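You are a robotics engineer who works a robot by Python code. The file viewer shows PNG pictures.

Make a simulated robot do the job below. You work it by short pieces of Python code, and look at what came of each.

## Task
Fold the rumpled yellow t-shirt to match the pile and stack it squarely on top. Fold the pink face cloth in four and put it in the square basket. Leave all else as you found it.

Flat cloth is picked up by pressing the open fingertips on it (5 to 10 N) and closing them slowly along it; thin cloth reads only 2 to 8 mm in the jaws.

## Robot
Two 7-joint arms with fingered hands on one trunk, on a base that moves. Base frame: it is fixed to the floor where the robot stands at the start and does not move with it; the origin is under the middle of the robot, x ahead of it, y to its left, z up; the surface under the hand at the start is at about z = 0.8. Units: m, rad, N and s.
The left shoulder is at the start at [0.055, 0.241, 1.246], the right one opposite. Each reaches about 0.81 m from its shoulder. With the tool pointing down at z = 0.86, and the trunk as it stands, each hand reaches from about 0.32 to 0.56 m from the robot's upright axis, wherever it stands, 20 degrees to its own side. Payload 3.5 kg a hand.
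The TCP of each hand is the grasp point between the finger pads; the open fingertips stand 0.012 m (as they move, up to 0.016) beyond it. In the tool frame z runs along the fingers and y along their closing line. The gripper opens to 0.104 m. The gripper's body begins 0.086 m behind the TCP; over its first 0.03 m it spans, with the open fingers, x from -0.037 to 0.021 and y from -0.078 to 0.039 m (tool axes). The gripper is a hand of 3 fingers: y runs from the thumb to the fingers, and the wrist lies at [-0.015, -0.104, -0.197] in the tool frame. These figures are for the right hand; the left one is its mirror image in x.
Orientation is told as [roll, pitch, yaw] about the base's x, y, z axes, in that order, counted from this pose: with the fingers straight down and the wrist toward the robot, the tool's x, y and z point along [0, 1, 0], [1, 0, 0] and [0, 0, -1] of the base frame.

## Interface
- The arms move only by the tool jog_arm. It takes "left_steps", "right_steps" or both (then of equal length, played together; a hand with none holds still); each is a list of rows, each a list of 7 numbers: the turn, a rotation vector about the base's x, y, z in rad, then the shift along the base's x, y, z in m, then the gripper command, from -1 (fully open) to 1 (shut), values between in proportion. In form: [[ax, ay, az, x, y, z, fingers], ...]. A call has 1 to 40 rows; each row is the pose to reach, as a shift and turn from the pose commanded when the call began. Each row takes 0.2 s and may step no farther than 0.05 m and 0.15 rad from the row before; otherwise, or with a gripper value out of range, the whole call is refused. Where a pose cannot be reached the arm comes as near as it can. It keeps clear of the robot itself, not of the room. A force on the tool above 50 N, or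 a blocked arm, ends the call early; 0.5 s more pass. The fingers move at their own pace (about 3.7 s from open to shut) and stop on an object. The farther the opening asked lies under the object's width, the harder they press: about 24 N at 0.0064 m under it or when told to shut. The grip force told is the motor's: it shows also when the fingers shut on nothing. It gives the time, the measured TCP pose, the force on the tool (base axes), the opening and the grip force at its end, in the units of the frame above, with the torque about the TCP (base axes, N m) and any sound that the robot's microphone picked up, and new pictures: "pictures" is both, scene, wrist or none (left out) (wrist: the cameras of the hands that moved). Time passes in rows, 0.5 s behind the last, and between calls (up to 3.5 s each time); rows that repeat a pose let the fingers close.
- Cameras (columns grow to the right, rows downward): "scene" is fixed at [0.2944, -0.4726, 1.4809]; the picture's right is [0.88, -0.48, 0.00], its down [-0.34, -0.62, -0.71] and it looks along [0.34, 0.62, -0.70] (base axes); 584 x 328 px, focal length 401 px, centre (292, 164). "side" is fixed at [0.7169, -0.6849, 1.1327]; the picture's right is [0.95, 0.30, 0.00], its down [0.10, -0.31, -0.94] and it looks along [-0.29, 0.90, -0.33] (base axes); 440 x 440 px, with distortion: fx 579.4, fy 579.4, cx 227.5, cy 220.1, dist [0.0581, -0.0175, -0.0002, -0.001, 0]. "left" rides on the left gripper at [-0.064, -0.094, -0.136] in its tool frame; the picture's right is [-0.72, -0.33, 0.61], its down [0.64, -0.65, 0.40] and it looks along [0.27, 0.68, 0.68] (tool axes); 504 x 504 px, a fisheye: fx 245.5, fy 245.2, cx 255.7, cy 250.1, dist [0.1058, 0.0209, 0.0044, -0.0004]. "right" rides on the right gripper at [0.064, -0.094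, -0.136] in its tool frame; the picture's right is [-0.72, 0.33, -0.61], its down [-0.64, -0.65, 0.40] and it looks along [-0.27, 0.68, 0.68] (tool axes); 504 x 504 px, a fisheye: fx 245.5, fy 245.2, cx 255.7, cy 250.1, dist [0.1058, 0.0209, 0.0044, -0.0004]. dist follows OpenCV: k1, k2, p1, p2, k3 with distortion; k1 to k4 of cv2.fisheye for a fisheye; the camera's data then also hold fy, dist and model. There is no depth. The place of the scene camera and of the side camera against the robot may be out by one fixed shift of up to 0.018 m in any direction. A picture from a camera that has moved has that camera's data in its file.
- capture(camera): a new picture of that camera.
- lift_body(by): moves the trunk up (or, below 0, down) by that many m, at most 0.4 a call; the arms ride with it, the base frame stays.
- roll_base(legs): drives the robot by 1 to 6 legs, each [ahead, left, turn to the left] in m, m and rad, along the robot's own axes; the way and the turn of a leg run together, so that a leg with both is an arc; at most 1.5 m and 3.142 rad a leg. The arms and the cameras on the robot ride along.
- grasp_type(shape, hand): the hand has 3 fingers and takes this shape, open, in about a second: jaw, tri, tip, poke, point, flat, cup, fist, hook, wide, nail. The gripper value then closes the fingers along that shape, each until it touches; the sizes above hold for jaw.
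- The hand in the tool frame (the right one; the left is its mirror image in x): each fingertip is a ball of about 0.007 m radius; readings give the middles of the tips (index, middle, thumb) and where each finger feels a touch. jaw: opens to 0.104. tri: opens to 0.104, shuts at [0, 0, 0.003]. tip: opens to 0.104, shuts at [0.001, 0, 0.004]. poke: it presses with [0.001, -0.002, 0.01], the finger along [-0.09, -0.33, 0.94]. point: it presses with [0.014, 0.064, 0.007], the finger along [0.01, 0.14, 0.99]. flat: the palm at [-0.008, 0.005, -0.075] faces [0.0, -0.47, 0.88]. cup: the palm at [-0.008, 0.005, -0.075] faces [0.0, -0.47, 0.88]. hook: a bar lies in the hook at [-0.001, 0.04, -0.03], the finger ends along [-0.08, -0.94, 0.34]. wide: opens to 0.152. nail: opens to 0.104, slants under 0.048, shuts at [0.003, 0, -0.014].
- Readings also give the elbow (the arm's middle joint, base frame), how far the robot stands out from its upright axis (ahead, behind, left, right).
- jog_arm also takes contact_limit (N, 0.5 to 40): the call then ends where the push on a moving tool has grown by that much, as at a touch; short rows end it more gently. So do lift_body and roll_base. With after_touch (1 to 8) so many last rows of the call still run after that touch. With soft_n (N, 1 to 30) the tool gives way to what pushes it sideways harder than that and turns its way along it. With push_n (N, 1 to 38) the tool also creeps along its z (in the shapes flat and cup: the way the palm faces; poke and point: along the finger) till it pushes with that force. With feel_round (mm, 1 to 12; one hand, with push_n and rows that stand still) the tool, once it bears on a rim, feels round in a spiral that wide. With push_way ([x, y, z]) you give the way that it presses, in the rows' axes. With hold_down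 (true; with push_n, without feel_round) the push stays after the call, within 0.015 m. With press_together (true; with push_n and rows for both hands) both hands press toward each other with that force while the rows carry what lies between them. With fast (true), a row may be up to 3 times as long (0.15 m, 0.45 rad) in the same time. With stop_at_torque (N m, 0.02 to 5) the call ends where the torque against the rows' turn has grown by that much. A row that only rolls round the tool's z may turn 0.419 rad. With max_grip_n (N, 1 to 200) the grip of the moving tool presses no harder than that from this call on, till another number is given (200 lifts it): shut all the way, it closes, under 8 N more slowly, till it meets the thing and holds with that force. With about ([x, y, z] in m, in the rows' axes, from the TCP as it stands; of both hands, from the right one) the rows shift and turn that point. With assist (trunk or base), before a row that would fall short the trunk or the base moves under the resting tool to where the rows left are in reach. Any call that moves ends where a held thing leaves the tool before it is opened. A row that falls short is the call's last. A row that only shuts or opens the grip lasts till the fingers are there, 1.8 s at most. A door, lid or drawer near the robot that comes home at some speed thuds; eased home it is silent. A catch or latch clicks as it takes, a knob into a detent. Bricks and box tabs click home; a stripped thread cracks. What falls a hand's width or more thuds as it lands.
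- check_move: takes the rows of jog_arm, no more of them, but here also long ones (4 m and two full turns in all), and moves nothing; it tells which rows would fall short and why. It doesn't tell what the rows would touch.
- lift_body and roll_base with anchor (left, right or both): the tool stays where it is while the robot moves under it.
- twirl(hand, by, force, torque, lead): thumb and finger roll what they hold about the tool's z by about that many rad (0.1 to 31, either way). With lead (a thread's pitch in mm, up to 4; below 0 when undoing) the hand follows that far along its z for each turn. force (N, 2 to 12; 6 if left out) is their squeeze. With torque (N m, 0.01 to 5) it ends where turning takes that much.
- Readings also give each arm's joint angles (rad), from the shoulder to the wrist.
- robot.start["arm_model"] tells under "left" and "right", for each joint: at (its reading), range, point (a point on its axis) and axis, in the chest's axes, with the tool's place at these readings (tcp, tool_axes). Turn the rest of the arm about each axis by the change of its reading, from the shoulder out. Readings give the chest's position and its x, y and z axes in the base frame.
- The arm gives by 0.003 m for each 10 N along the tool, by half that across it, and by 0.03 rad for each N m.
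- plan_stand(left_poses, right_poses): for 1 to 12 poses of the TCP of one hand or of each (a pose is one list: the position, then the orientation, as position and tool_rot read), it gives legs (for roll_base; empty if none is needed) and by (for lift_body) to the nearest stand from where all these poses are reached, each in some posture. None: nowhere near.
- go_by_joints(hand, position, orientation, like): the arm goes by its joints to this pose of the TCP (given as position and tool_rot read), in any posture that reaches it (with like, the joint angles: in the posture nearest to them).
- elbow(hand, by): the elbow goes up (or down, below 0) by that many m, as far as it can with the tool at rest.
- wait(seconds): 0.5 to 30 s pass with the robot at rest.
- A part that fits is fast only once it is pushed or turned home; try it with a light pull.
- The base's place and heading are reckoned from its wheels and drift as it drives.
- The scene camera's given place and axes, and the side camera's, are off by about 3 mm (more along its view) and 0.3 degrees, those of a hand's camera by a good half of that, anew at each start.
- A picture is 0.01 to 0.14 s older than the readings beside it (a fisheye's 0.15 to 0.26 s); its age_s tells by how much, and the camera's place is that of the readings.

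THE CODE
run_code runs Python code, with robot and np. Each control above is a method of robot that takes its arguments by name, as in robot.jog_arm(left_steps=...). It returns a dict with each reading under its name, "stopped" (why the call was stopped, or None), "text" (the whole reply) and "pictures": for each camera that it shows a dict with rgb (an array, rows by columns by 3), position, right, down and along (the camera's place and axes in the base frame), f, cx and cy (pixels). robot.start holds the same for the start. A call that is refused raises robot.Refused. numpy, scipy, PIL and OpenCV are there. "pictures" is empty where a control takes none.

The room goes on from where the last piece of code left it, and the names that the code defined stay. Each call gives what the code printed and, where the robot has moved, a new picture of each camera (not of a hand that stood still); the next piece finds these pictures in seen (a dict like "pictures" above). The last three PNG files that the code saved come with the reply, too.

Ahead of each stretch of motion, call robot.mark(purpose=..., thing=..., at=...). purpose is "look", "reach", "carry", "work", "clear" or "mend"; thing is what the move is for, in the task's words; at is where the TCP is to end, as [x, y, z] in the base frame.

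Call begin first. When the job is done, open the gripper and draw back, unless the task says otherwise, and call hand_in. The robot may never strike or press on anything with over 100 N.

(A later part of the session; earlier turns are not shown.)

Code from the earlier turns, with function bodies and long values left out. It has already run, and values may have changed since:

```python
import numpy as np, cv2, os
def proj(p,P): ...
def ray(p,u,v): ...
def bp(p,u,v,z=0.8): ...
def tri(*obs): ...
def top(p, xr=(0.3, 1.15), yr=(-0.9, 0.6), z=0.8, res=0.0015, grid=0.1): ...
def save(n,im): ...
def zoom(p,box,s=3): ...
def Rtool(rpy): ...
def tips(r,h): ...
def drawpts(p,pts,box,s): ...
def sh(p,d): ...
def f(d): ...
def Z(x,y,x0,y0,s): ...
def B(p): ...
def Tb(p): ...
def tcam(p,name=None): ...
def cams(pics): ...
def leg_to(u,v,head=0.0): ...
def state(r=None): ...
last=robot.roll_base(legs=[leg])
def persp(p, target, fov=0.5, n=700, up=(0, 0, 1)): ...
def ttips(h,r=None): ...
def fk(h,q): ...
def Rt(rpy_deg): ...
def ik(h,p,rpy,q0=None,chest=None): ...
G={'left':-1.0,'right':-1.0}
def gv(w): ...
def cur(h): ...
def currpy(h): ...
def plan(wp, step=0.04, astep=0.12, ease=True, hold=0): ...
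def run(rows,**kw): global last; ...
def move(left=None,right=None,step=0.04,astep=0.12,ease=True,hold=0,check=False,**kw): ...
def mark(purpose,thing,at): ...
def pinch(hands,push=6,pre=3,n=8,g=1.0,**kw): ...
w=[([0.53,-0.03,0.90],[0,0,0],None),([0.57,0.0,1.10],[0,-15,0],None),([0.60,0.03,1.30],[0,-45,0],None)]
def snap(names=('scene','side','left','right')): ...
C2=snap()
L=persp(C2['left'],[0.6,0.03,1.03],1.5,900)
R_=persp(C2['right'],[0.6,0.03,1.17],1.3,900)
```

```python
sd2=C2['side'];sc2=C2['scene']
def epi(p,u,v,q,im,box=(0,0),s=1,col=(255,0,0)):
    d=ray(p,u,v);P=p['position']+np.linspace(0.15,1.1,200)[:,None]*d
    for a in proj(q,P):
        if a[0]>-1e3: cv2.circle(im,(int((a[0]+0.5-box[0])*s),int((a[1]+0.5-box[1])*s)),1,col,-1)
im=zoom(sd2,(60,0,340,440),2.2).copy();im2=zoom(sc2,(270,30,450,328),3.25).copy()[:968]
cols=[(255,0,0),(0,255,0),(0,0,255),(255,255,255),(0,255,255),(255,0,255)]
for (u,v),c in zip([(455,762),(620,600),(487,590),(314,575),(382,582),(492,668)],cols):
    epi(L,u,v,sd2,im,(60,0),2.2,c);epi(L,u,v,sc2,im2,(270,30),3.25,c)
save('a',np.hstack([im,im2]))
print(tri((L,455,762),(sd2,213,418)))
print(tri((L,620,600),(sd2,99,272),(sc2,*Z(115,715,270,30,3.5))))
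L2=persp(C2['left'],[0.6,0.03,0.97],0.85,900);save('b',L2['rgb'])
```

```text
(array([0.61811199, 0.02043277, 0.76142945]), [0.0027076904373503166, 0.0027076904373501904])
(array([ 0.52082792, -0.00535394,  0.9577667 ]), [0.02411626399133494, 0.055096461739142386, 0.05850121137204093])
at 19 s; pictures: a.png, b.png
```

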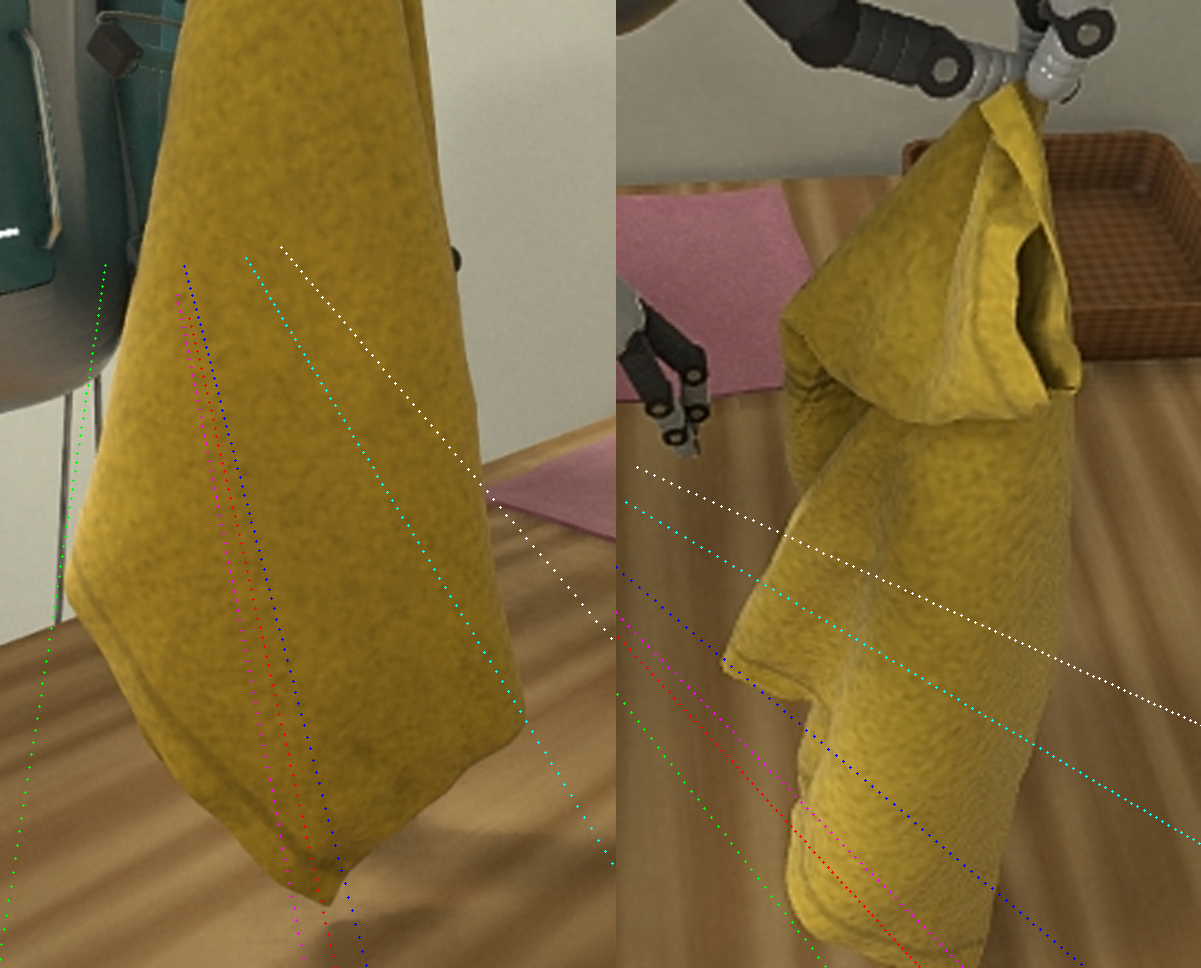

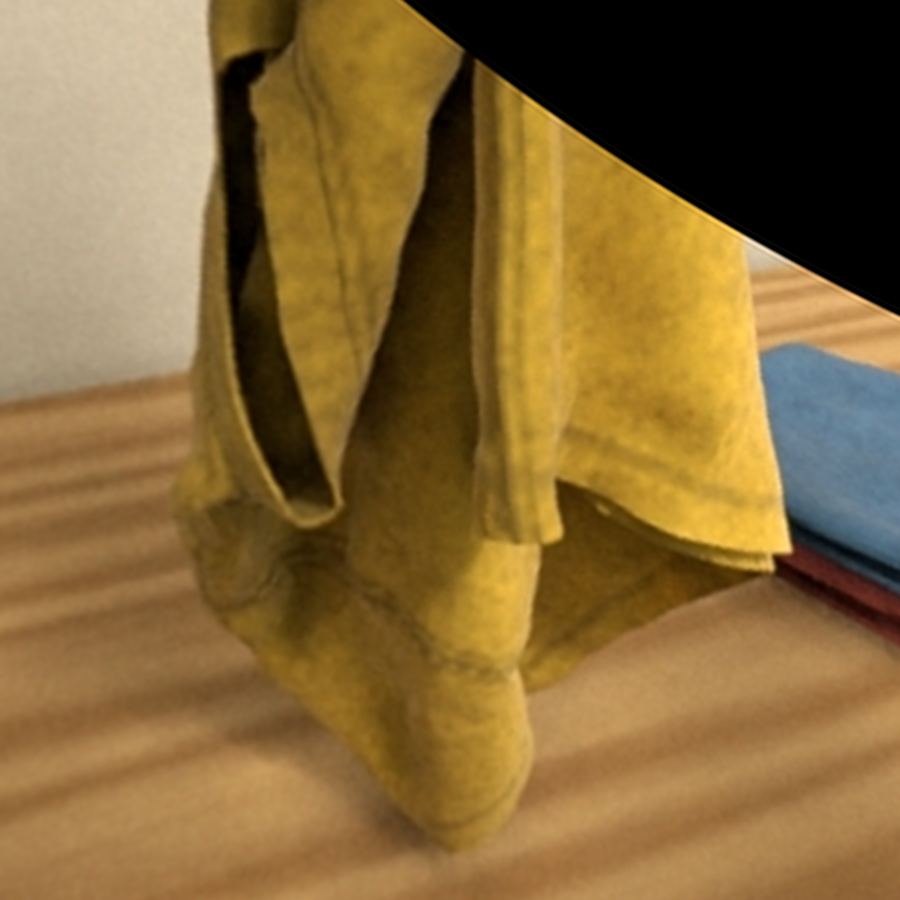

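```python
C2=snap();sd2=C2['side'];sc2=C2['scene']
L2=persp(C2['left'],[0.6,0.03,0.97],0.85,900)
g0=cur('right')[0]
for n,o in [('hem fold',[(L2,790,552),(sd2,99,270),(sc2,*Z(790-616,900,270,30,3.25))]),('near hem corner',[(L2,500,540),(sc2,*Z(723-616,665,270,30,3.25))]),('hem2',[(L2,560,482),(sc2,*Z(810-616,700,270,30,3.25))])]:
    X,e=tri(*o);print(n,X.round(3),np.round(e,4),np.linalg.norm(X-g0))
for z in(0.8,0.81,0.82,0.83,0.85,0.87):
    print(z,bp(L2,455,850,z).round(3),bp(sd2,210,412,z).round(3),bp(L2,525,692,z).round(3))
save('a',np.hstack([L2['rgb'],cv2.resize(sd2['rgb'],(900,900),interpolation=cv2.INTER_CUBIC)]))
save('b',zoom(sc2,(300,20,440,180),6))
R_=persp(C2['right'],[0.6,0.03,1.22],0.8,900);save('c',R_['rgb'])
```

```text
hem fold [ 0.548 -0.053  0.935] [0.0091 0.0096 0.0073] 0.37413779194149993
near hem corner [0.526 0.048 0.988] [0.0034 0.0034] 0.3185689426882319
hem2 [0.558 0.021 0.984] [0.0047 0.0047] 0.31590302648891805
0.8 [0.59  0.032 0.8  ] [ 0.646 -0.009  0.8  ] [ 0.654 -0.031  0.8  ]
0.81 [0.583 0.035 0.81 ] [ 0.655 -0.018  0.81 ] [ 0.645 -0.026  0.81 ]
0.82 [0.576 0.039 0.82 ] [ 0.664 -0.027  0.82 ] [ 0.636 -0.021  0.82 ]
0.83 [0.569 0.042 0.83 ] [ 0.673 -0.037  0.83 ] [ 0.627 -0.016  0.83 ]
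0.85 [0.555 0.048 0.85 ] [ 0.692 -0.056  0.85 ] [ 0.609 -0.005  0.85 ]
0.87 [0.541 0.055 0.87 ] [ 0.71  -0.075  0.87 ] [0.591 0.005 0.87 ]
at 19 s; pictures: a.png, b.png, c.png
```

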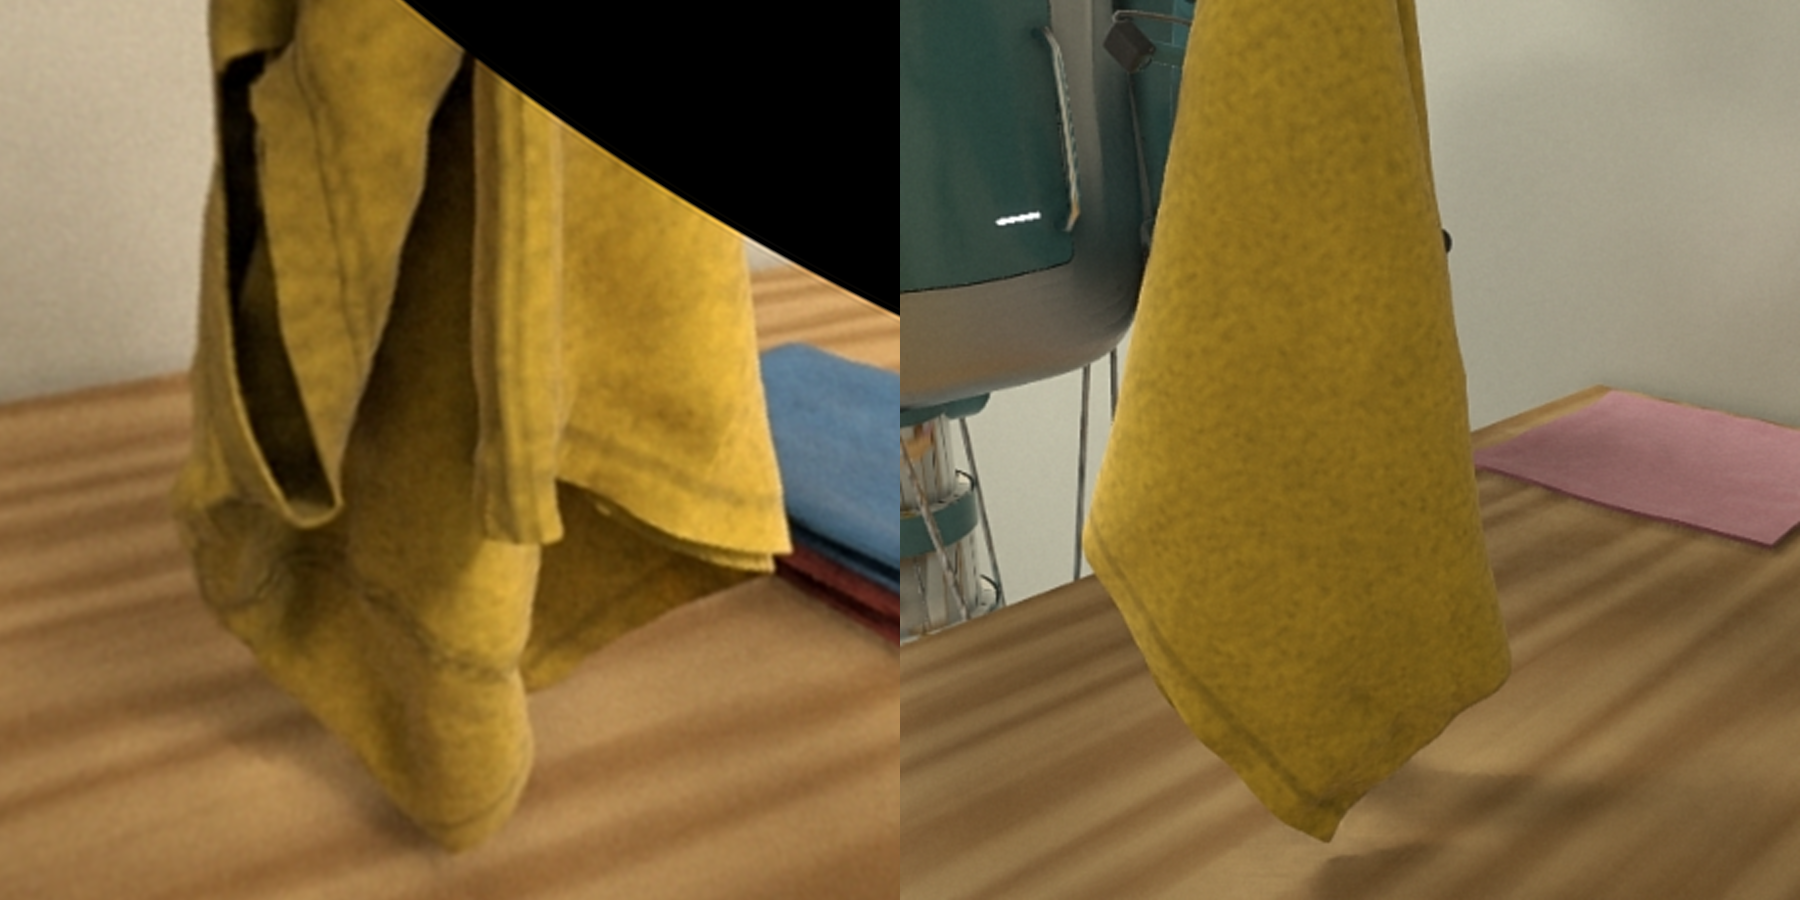

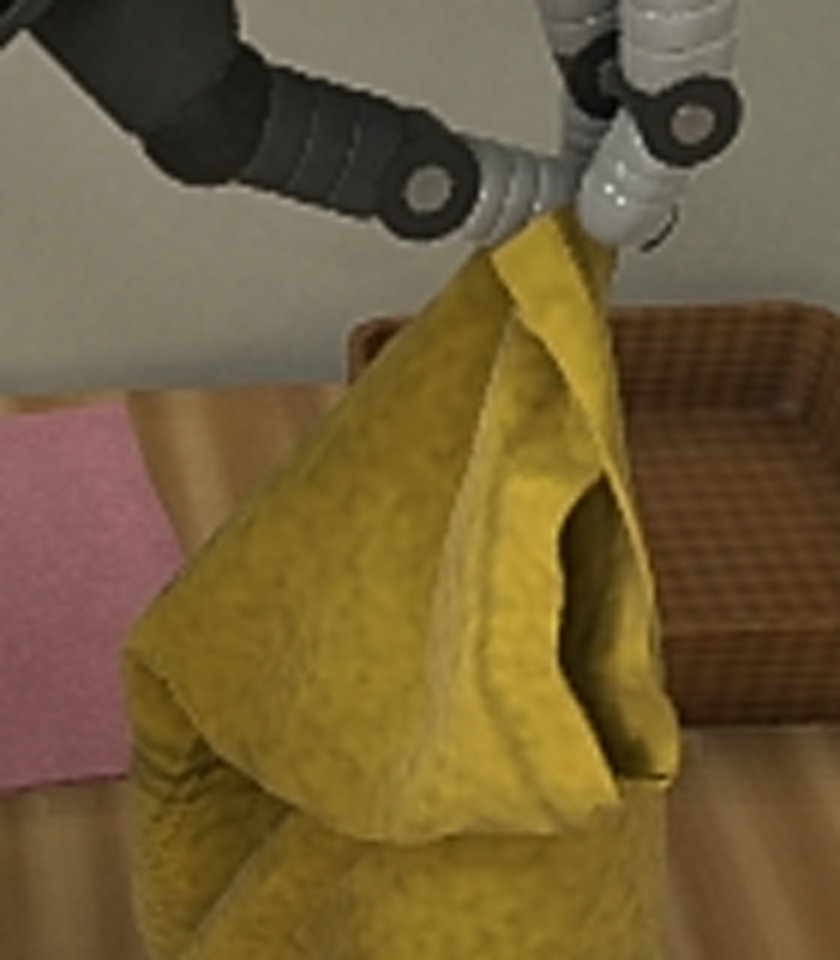

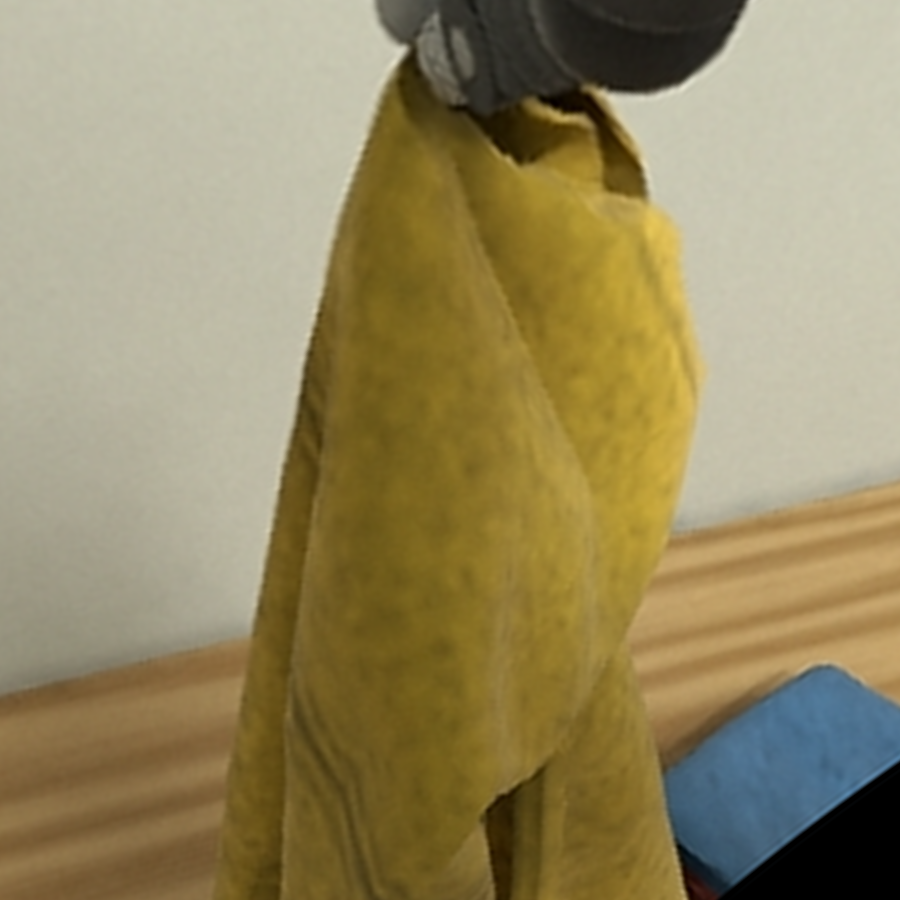

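```python
print(proj(sd2,[[0.585,0.034,0.805],[0.57,0.042,0.83]]))
for p,rpy in [([0.60,0.13,0.89],[-55,0,-15]),([0.595,0.05,0.84],[-55,0,-15]),([0.595,0.05,0.84],[-45,0,-10])]:
    print(p,rpy,ik('left',p,rpy))
w=[([0.55,0.20,0.94],[-30,0,-8],None),([0.605,0.145,0.895],[-55,0,-15],gv(0.08))]
move(left=w,check=True)
```

```text
[[195.7924031  362.29754258]
 [190.64869039 332.69769438]]
[0.6, 0.13, 0.89] [-55, 0, -15] (array([ 0.53, -0.21,  0.27,  1.3 ,  0.75, -1.37, -0.17]), 0.0001, array([0.267, 0.274, 0.989]), array([0.543, 0.321, 0.991]))
[0.595, 0.05, 0.84] [-55, 0, -15] (array([ 0.53, -0.3 ,  0.19,  1.08,  0.74, -1.12, -0.26]), 0.0001, array([0.263, 0.247, 0.994]), array([0.538, 0.241, 0.941]))
[0.595, 0.05, 0.84] [-45, 0, -10] (array([ 0.44, -0.27, -0.01,  1.27,  0.55, -1.02, -0.02]), 0.0001, array([0.24 , 0.249, 0.981]), array([0.518, 0.216, 0.969]))
10 rows; every row is in reach
left fingertips at the last pose, as now bent (base frame): [[0.652, -0.16, 0.898], [0.658, -0.154, 0.884], [0.564, -0.083, 0.894]]
at 19 s; pictures: scene, side
```

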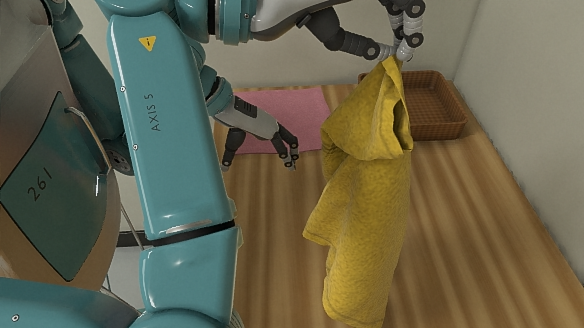

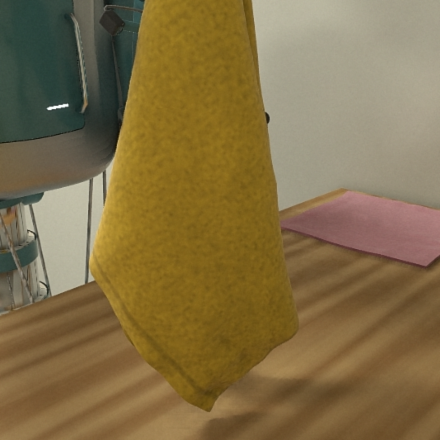

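```python
mark('reach','yellow t-shirt second sleeve',[0.595,0.05,0.84])
move(left=w,step=0.03);state()
C3=snap();L3=persp(C3['left'],[0.6,0.04,0.88],1.3,900)
save('a',np.hstack([L2['rgb'],L3['rgb']]))
```

```text
left uvz [0.6046 0.1444 0.8956] rpy [-55.   -0.1 -14.9] F [1.1 3.  0.4] w 0.084 g 0.8 elb [0.272 0.383 0.991] q [0.55, 0.201, -0.271, 1.293, 1.22, -1.042, 0.072]
right uvz [0.5988 0.0286 1.2973] rpy [ -0.  -44.5   0.1] F [-0.9 -0.3 -0.5] w 0.0059 g 23.8 elb [ 0.409 -0.198  1.183] q [1.393, 0.229, -0.843, 2.108, 0.059, -1.852, 0.881]
base [0.0608 0.0891] 0.03 chest [0.097 0.09  1.247] t 21.1 stopped None
at 21 s; pictures: scene, left, side, a.png
```

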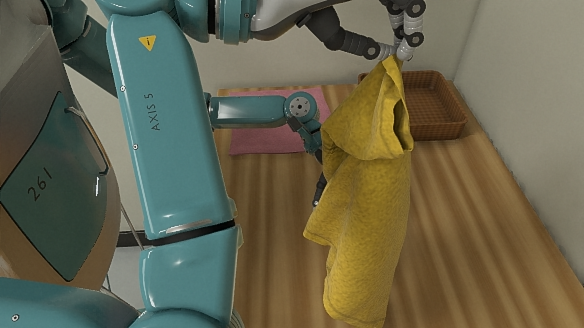

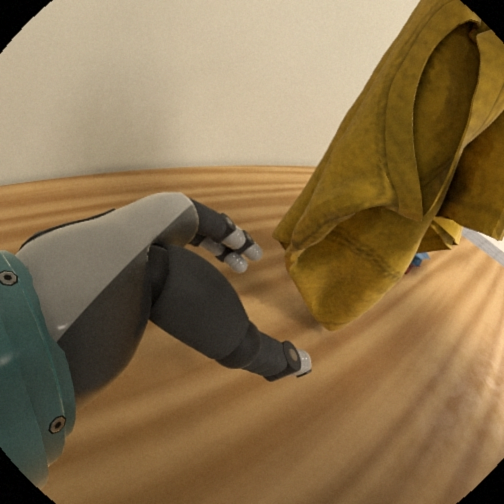

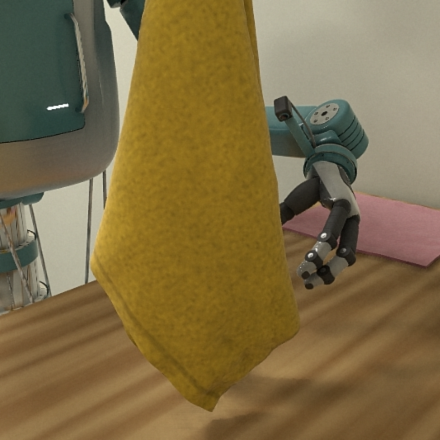

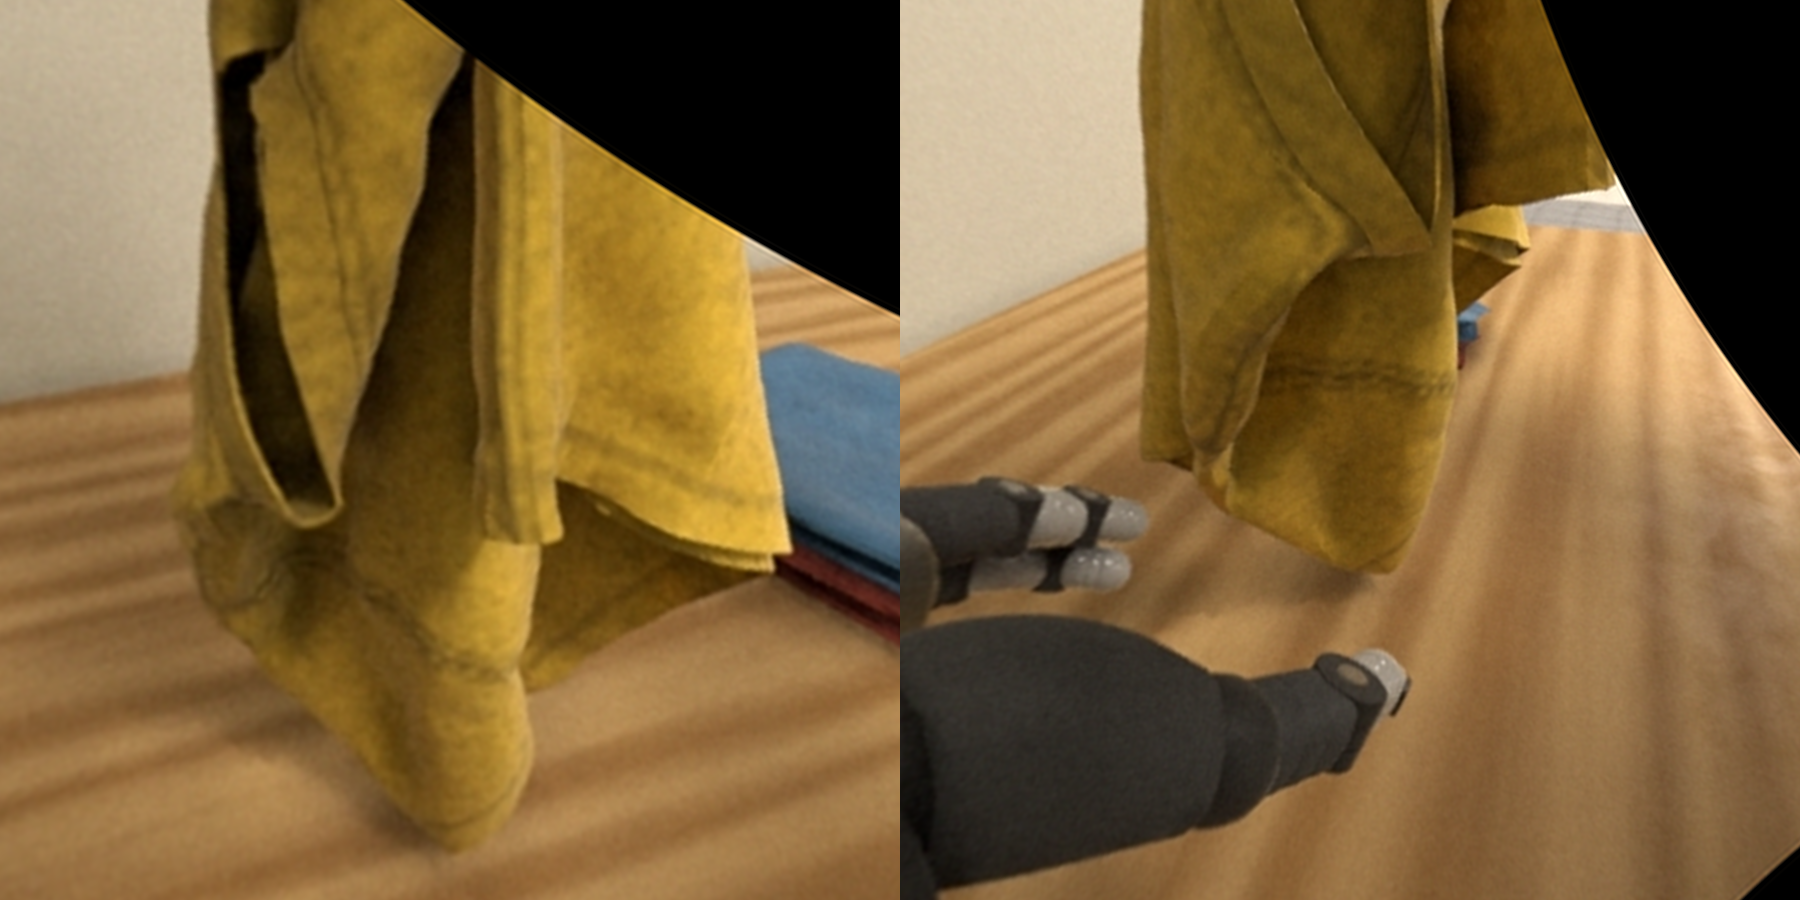

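```python
for n,a,b in [('tip',(460,850),(490,572)),('tip2',(430,835),(440,570)),('edge',(212,605),(325,505)),('sh',(175,500),(295,450)),('pit',(520,672),(555,385)),('neck',(305,527),(500,252)),('seam',(300,555),(365,368))]:
    X,e=tri((L2,*a),(L3,*b));print(n,X.round(3),np.round(e,4))
im=L3['rgb'].copy()
for (u,v),c in zip([(460,850),(360,745),(212,605),(175,500),(530,760),(520,672)],cols): epi(L2,u,v,L3,im,(0,0),1,c)
save('a',im)
```

```text
tip [0.582 0.035 0.808] [0.0019 0.0019]
tip2 [0.606 0.036 0.797] [0.0027 0.0027]
edge [0.626 0.106 0.905] [0.0089 0.0089]
sh [0.63  0.113 0.938] [0.0152 0.0152]
pit [0.56  0.024 0.911] [0.0006 0.0006]
neck [0.57  0.084 0.978] [0.0017 0.0017]
seam [0.619 0.074 0.932] [0.0007 0.0007]
at 21 s; pictures: a.png
```

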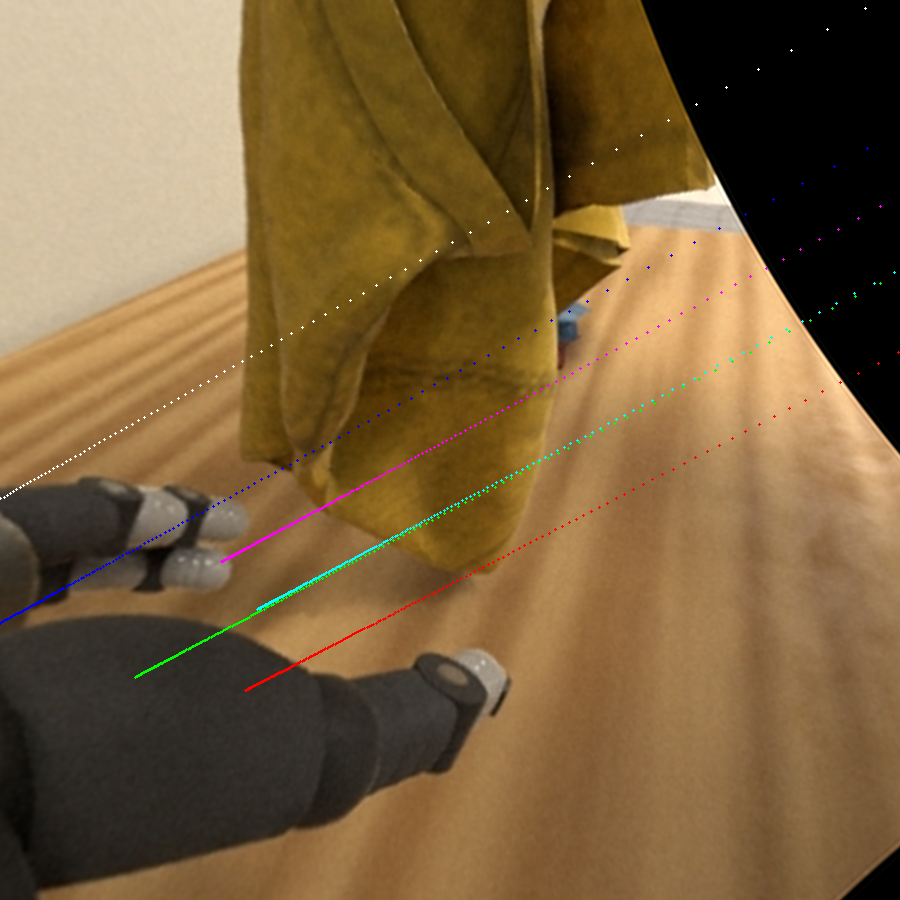

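```python
print(tri((L2,212,605),(L3,305,455))[0].round(3),tri((L2,360,745),(L3,385,540))[0].round(3),tri((L2,530,760),(L3,535,465))[0].round(3))
w=[([0.608,0.115,0.86],[-66,0,-13],None),([0.596,0.043,0.836],[-66,0,-13],None)]
print(ik('left',*w[1][:2]))
move(left=w,step=0.02);state()
C4=snap(('left',));L4=persp(C4['left'],[0.6,0.04,0.85],1.1,800)
save('a',L4['rgb'])
```

```text
[0.63  0.103 0.912] [0.626 0.056 0.832] [0.567 0.016 0.864]
(array([ 0.56, -0.06, -0.22,  0.89,  1.36, -0.86, -0.26]), 0.0, array([0.276, 0.305, 0.989]), array([0.536, 0.248, 0.902]))
left uvz [0.5965 0.0436 0.8355] rpy [-66.    0.1 -12.9] F [1.5 3.  0.2] w 0.079 g 0.1 elb [0.28  0.317 0.99 ] q [0.576, -0.016, -0.335, 0.888, 1.463, -0.805, -0.248]
right uvz [0.5989 0.0287 1.2973] rpy [ -0.1 -44.5   0.1] F [-0.9 -0.1 -0.3] w 0.0059 g 23.8 elb [ 0.409 -0.198  1.183] q [1.393, 0.23, -0.843, 2.108, 0.059, -1.852, 0.881]
base [0.0608 0.0891] 0.03 chest [0.097 0.09  1.247] t 23.4 stopped None
at 24 s; pictures: scene, left, side, a.png
```

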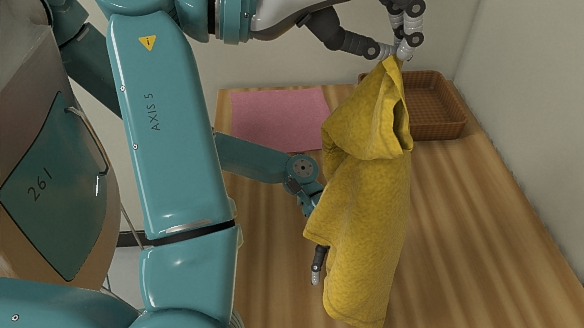

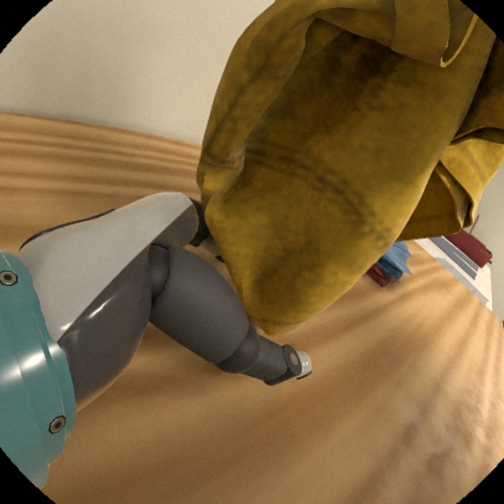

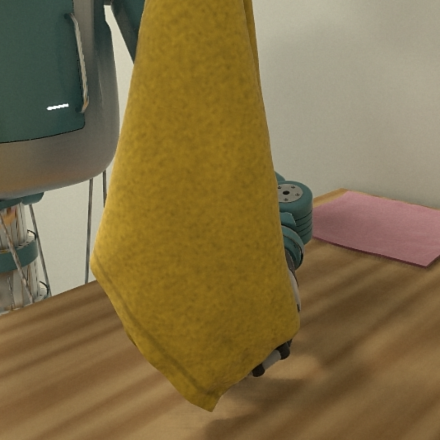

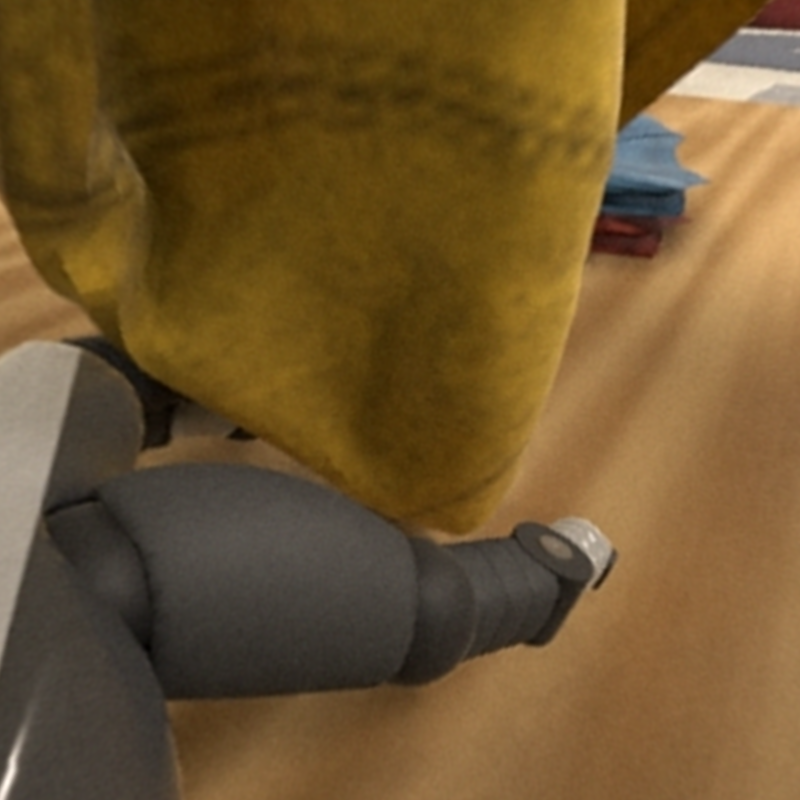

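```python
def grip(**g):
    rows={h+'_steps':[[0,0,0,0,0,0,float(v)]]*3 for h,v in g.items()}
    return run(rows)
grip(left=1.0);state()
wl=[([0.59,0.20,0.92],[-55,-5,-10],None),([0.57,0.33,1.10],[-35,-25,0],None),([0.56,0.355,1.27],[-15,-40,0],None)]
wr=[([0.59,0.02,1.295],[0,-45,0],None),([0.57,-0.03,1.285],[5,-43,0],None),([0.56,-0.085,1.27],[15,-40,0],None)]
for a,b in zip(wl,wr): print(np.linalg.norm(np.subtract(a[0],b[0])),ik('left',*a[:2]),ik('right',*b[:2]))
move(left=wl,right=wr,check=True)
```

```text
left uvz [0.5967 0.0439 0.8356] rpy [-66.    0.1 -12.9] F [1.1 3.  0.9] w 0.0149 g 0.1 elb [0.28  0.317 0.99 ] q [0.576, -0.014, -0.335, 0.89, 1.463, -0.806, -0.25]
right uvz [0.5989 0.0284 1.2972] rpy [ -0.  -44.5   0.1] F [-1.  -0.5 -0.3] w 0.0059 g 23.8 elb [ 0.409 -0.198  1.183] q [1.393, 0.23, -0.843, 2.108, 0.059, -1.852, 0.881]
base [0.0608 0.0891] 0.03 chest [0.097 0.09  1.247] t 26.5 stopped None
0.4159627387158613 (array([ 0.42,  0.36, -0.22,  1.52,  1.3 , -0.97,  0.12]), 0.0, array([0.233, 0.43 , 0.984]), array([0.509, 0.387, 1.011])) (array([ 1.38,  0.25, -0.84,  2.16,  0.06, -1.87,  0.88]), 0.0, array([ 0.407, -0.206,  1.179]), array([0.377, 0.005, 1.361]))
0.40475301110677353 (array([ 0.37,  0.43,  0.22,  2.17,  0.95, -1.29,  0.33]), 0.0001, array([0.218, 0.462, 0.992]), array([0.411, 0.456, 1.194])) (array([ 1.26,  0.41, -0.66,  2.33,  0.23, -1.84,  0.86]), 0.0, array([ 0.386, -0.254,  1.154]), array([ 0.36 , -0.062,  1.357]))
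0.44 (array([ 0.85,  0.53,  0.12,  2.35,  0.71, -1.64,  0.47]), 0.0001, array([0.315, 0.487, 1.078]), array([0.36 , 0.421, 1.346])) (array([ 1.02,  0.54, -0.3 ,  2.41,  0.51, -1.66,  0.78]), 0.0, array([ 0.343, -0.299,  1.109]), array([ 0.36 , -0.151,  1.346]))
16 rows; every row is in reach
left fingertips at the last pose, as now bent (base frame): [[0.658, 0.083, 1.271], [0.666, 0.097, 1.266], [0.649, 0.093, 1.26]]
right fingertips at the last pose, as now bent (base frame): [[0.483, -0.308, 1.274], [0.479, -0.323, 1.271], [0.472, -0.31, 1.268]]
at 27 s; pictures: scene, left, side
```

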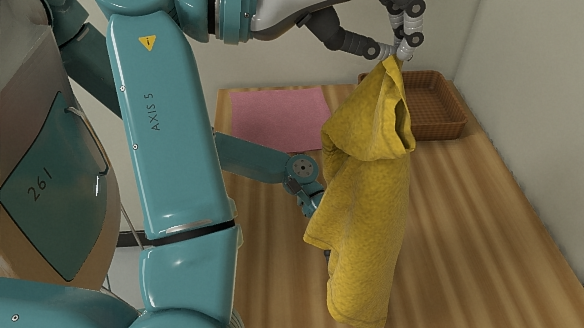

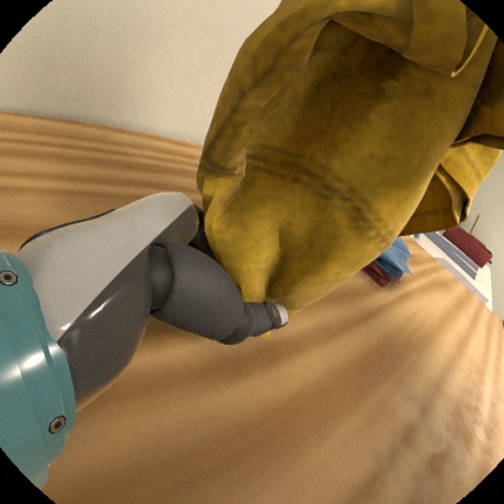

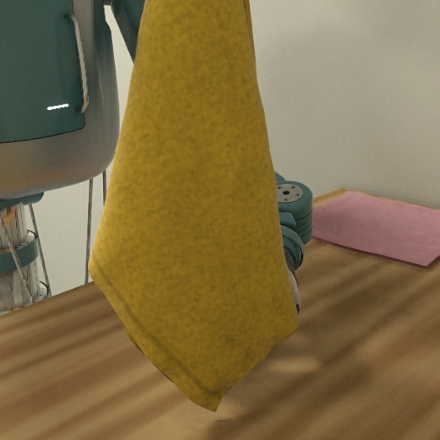

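```python
r=robot.capture(camera='left');print({k:v for k,v in r.items() if 'grip' in k or k=='time'}, r['text'][:300])
if r.get('left_gripper_force',0)<15:
    last=robot.wait(seconds=0.5);print(last['left_grip_width'],last['left_gripper_force'])
mark('work','yellow t-shirt',wl[-1][0])
move(left=wl,right=wr,step=0.035);state()
```

```text
{} taken
0.0 23.5
left uvz [0.5592 0.355  1.2702] rpy [-15.  -40.   -0.1] F [-0.2  1.2 -1. ] w 0.0 g 24.1 elb [0.259 0.574 1.135] q [0.845, 0.948, -0.087, 2.349, 0.834, -1.332, 0.785]
right uvz [ 0.56   -0.085   1.2703] rpy [ 14.9 -40.1  -0.2] F [-0.9  1.1 -0.1] w 0.0056 g 24.8 elb [ 0.34  -0.312  1.119] q [1.045, 0.597, -0.339, 2.407, 0.527, -1.639, 0.84]
base [0.0608 0.0891] 0.03 chest [0.097 0.09  1.247] t 33.3 stopped None
at 34 s; pictures: scene, right, left, side
```

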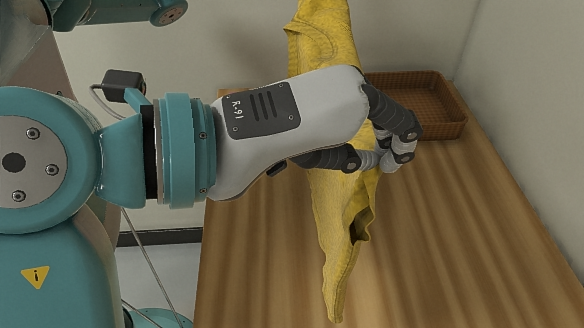

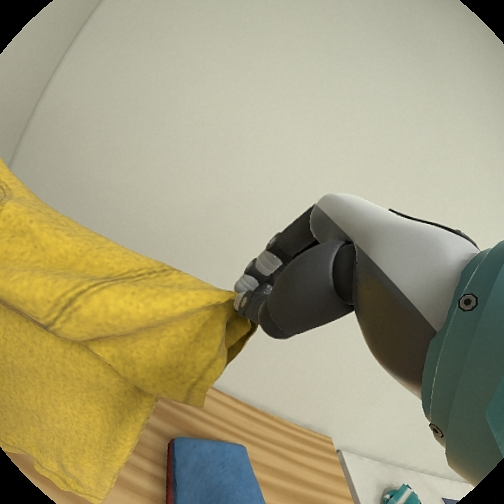

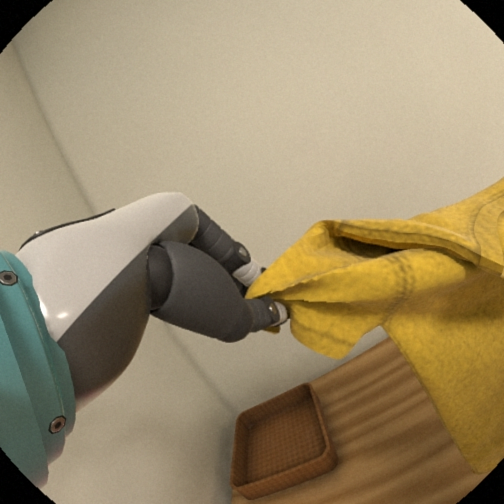

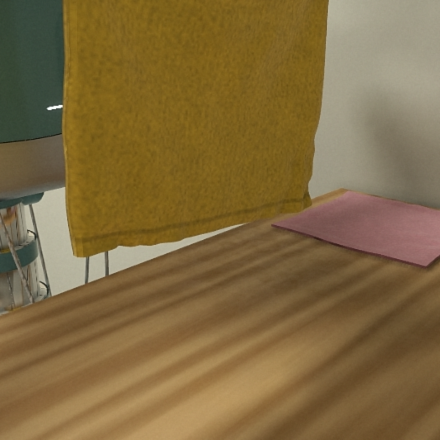

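```python
C5=snap()
def front(p,u=0.56,vr=(-0.15,0.42),zr=(0.85,1.35),res=0.0008,grid=0.05):
    vs=np.arange(vr[1],vr[0],-res);zs=np.arange(zr[1],zr[0],-res)
    V,Zz=np.meshgrid(vs,zs);P=np.stack([np.full(V.size,u),V.ravel(),Zz.ravel()],1)
    uv=proj(p,P).astype(np.float32)
    im=cv2.remap(np.ascontiguousarray(p['rgb']),uv[:,0].reshape(V.shape),uv[:,1].reshape(V.shape),cv2.INTER_CUBIC);ov=im.copy()
    for z in np.arange(np.ceil(zr[0]/grid)*grid,zr[1],grid):
        r=int((zr[1]-z)/res);cv2.line(ov,(0,r),(im.shape[1],r),(255,255,255),1);cv2.putText(im,'%.2f'%z,(2,r-2),0,0.4,(0,255,255),1)
    for v in np.arange(np.ceil(vr[0]/grid)*grid,vr[1],grid):
        c=int((vr[1]-v)/res);cv2.line(ov,(c,0),(c,im.shape[0]),(255,255,255),1);cv2.putText(im,'%.2f'%v,(c+2,12),0,0.4,(0,255,255),1)
    return cv2.addWeighted(im,0.75,ov,0.25,0)
save('a',np.hstack([front(C5['left']),front(C5['right'])]))
print('hem R',tri((C5['side'],75,257),(C5['scene'],336,323),(C5['right'],97,503)))
print('hem L',tri((C5['side'],311,206),(C5['left'],478,472)))
save('b',np.hstack([zoom(C5['left'],(220,150,504,400),3),zoom(C5['right'],(0,190,284,440),3)]))
save('c',np.hstack([zoom(C5['scene'],(260,0,440,328),2.5)[:820],cv2.resize(C5['side']['rgb'],(820,820))]))
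```

```text
hem R (array([ 0.5547341 , -0.07312055,  0.94513612]), [0.0029423509381451165, 0.0050535423373398725, 0.0048889506864143])
hem L (array([0.56211849, 0.25386303, 0.9148895 ]), [0.006964496489628424, 0.006964496489628335])
at 39 s; pictures: a.png, b.png, c.png
```

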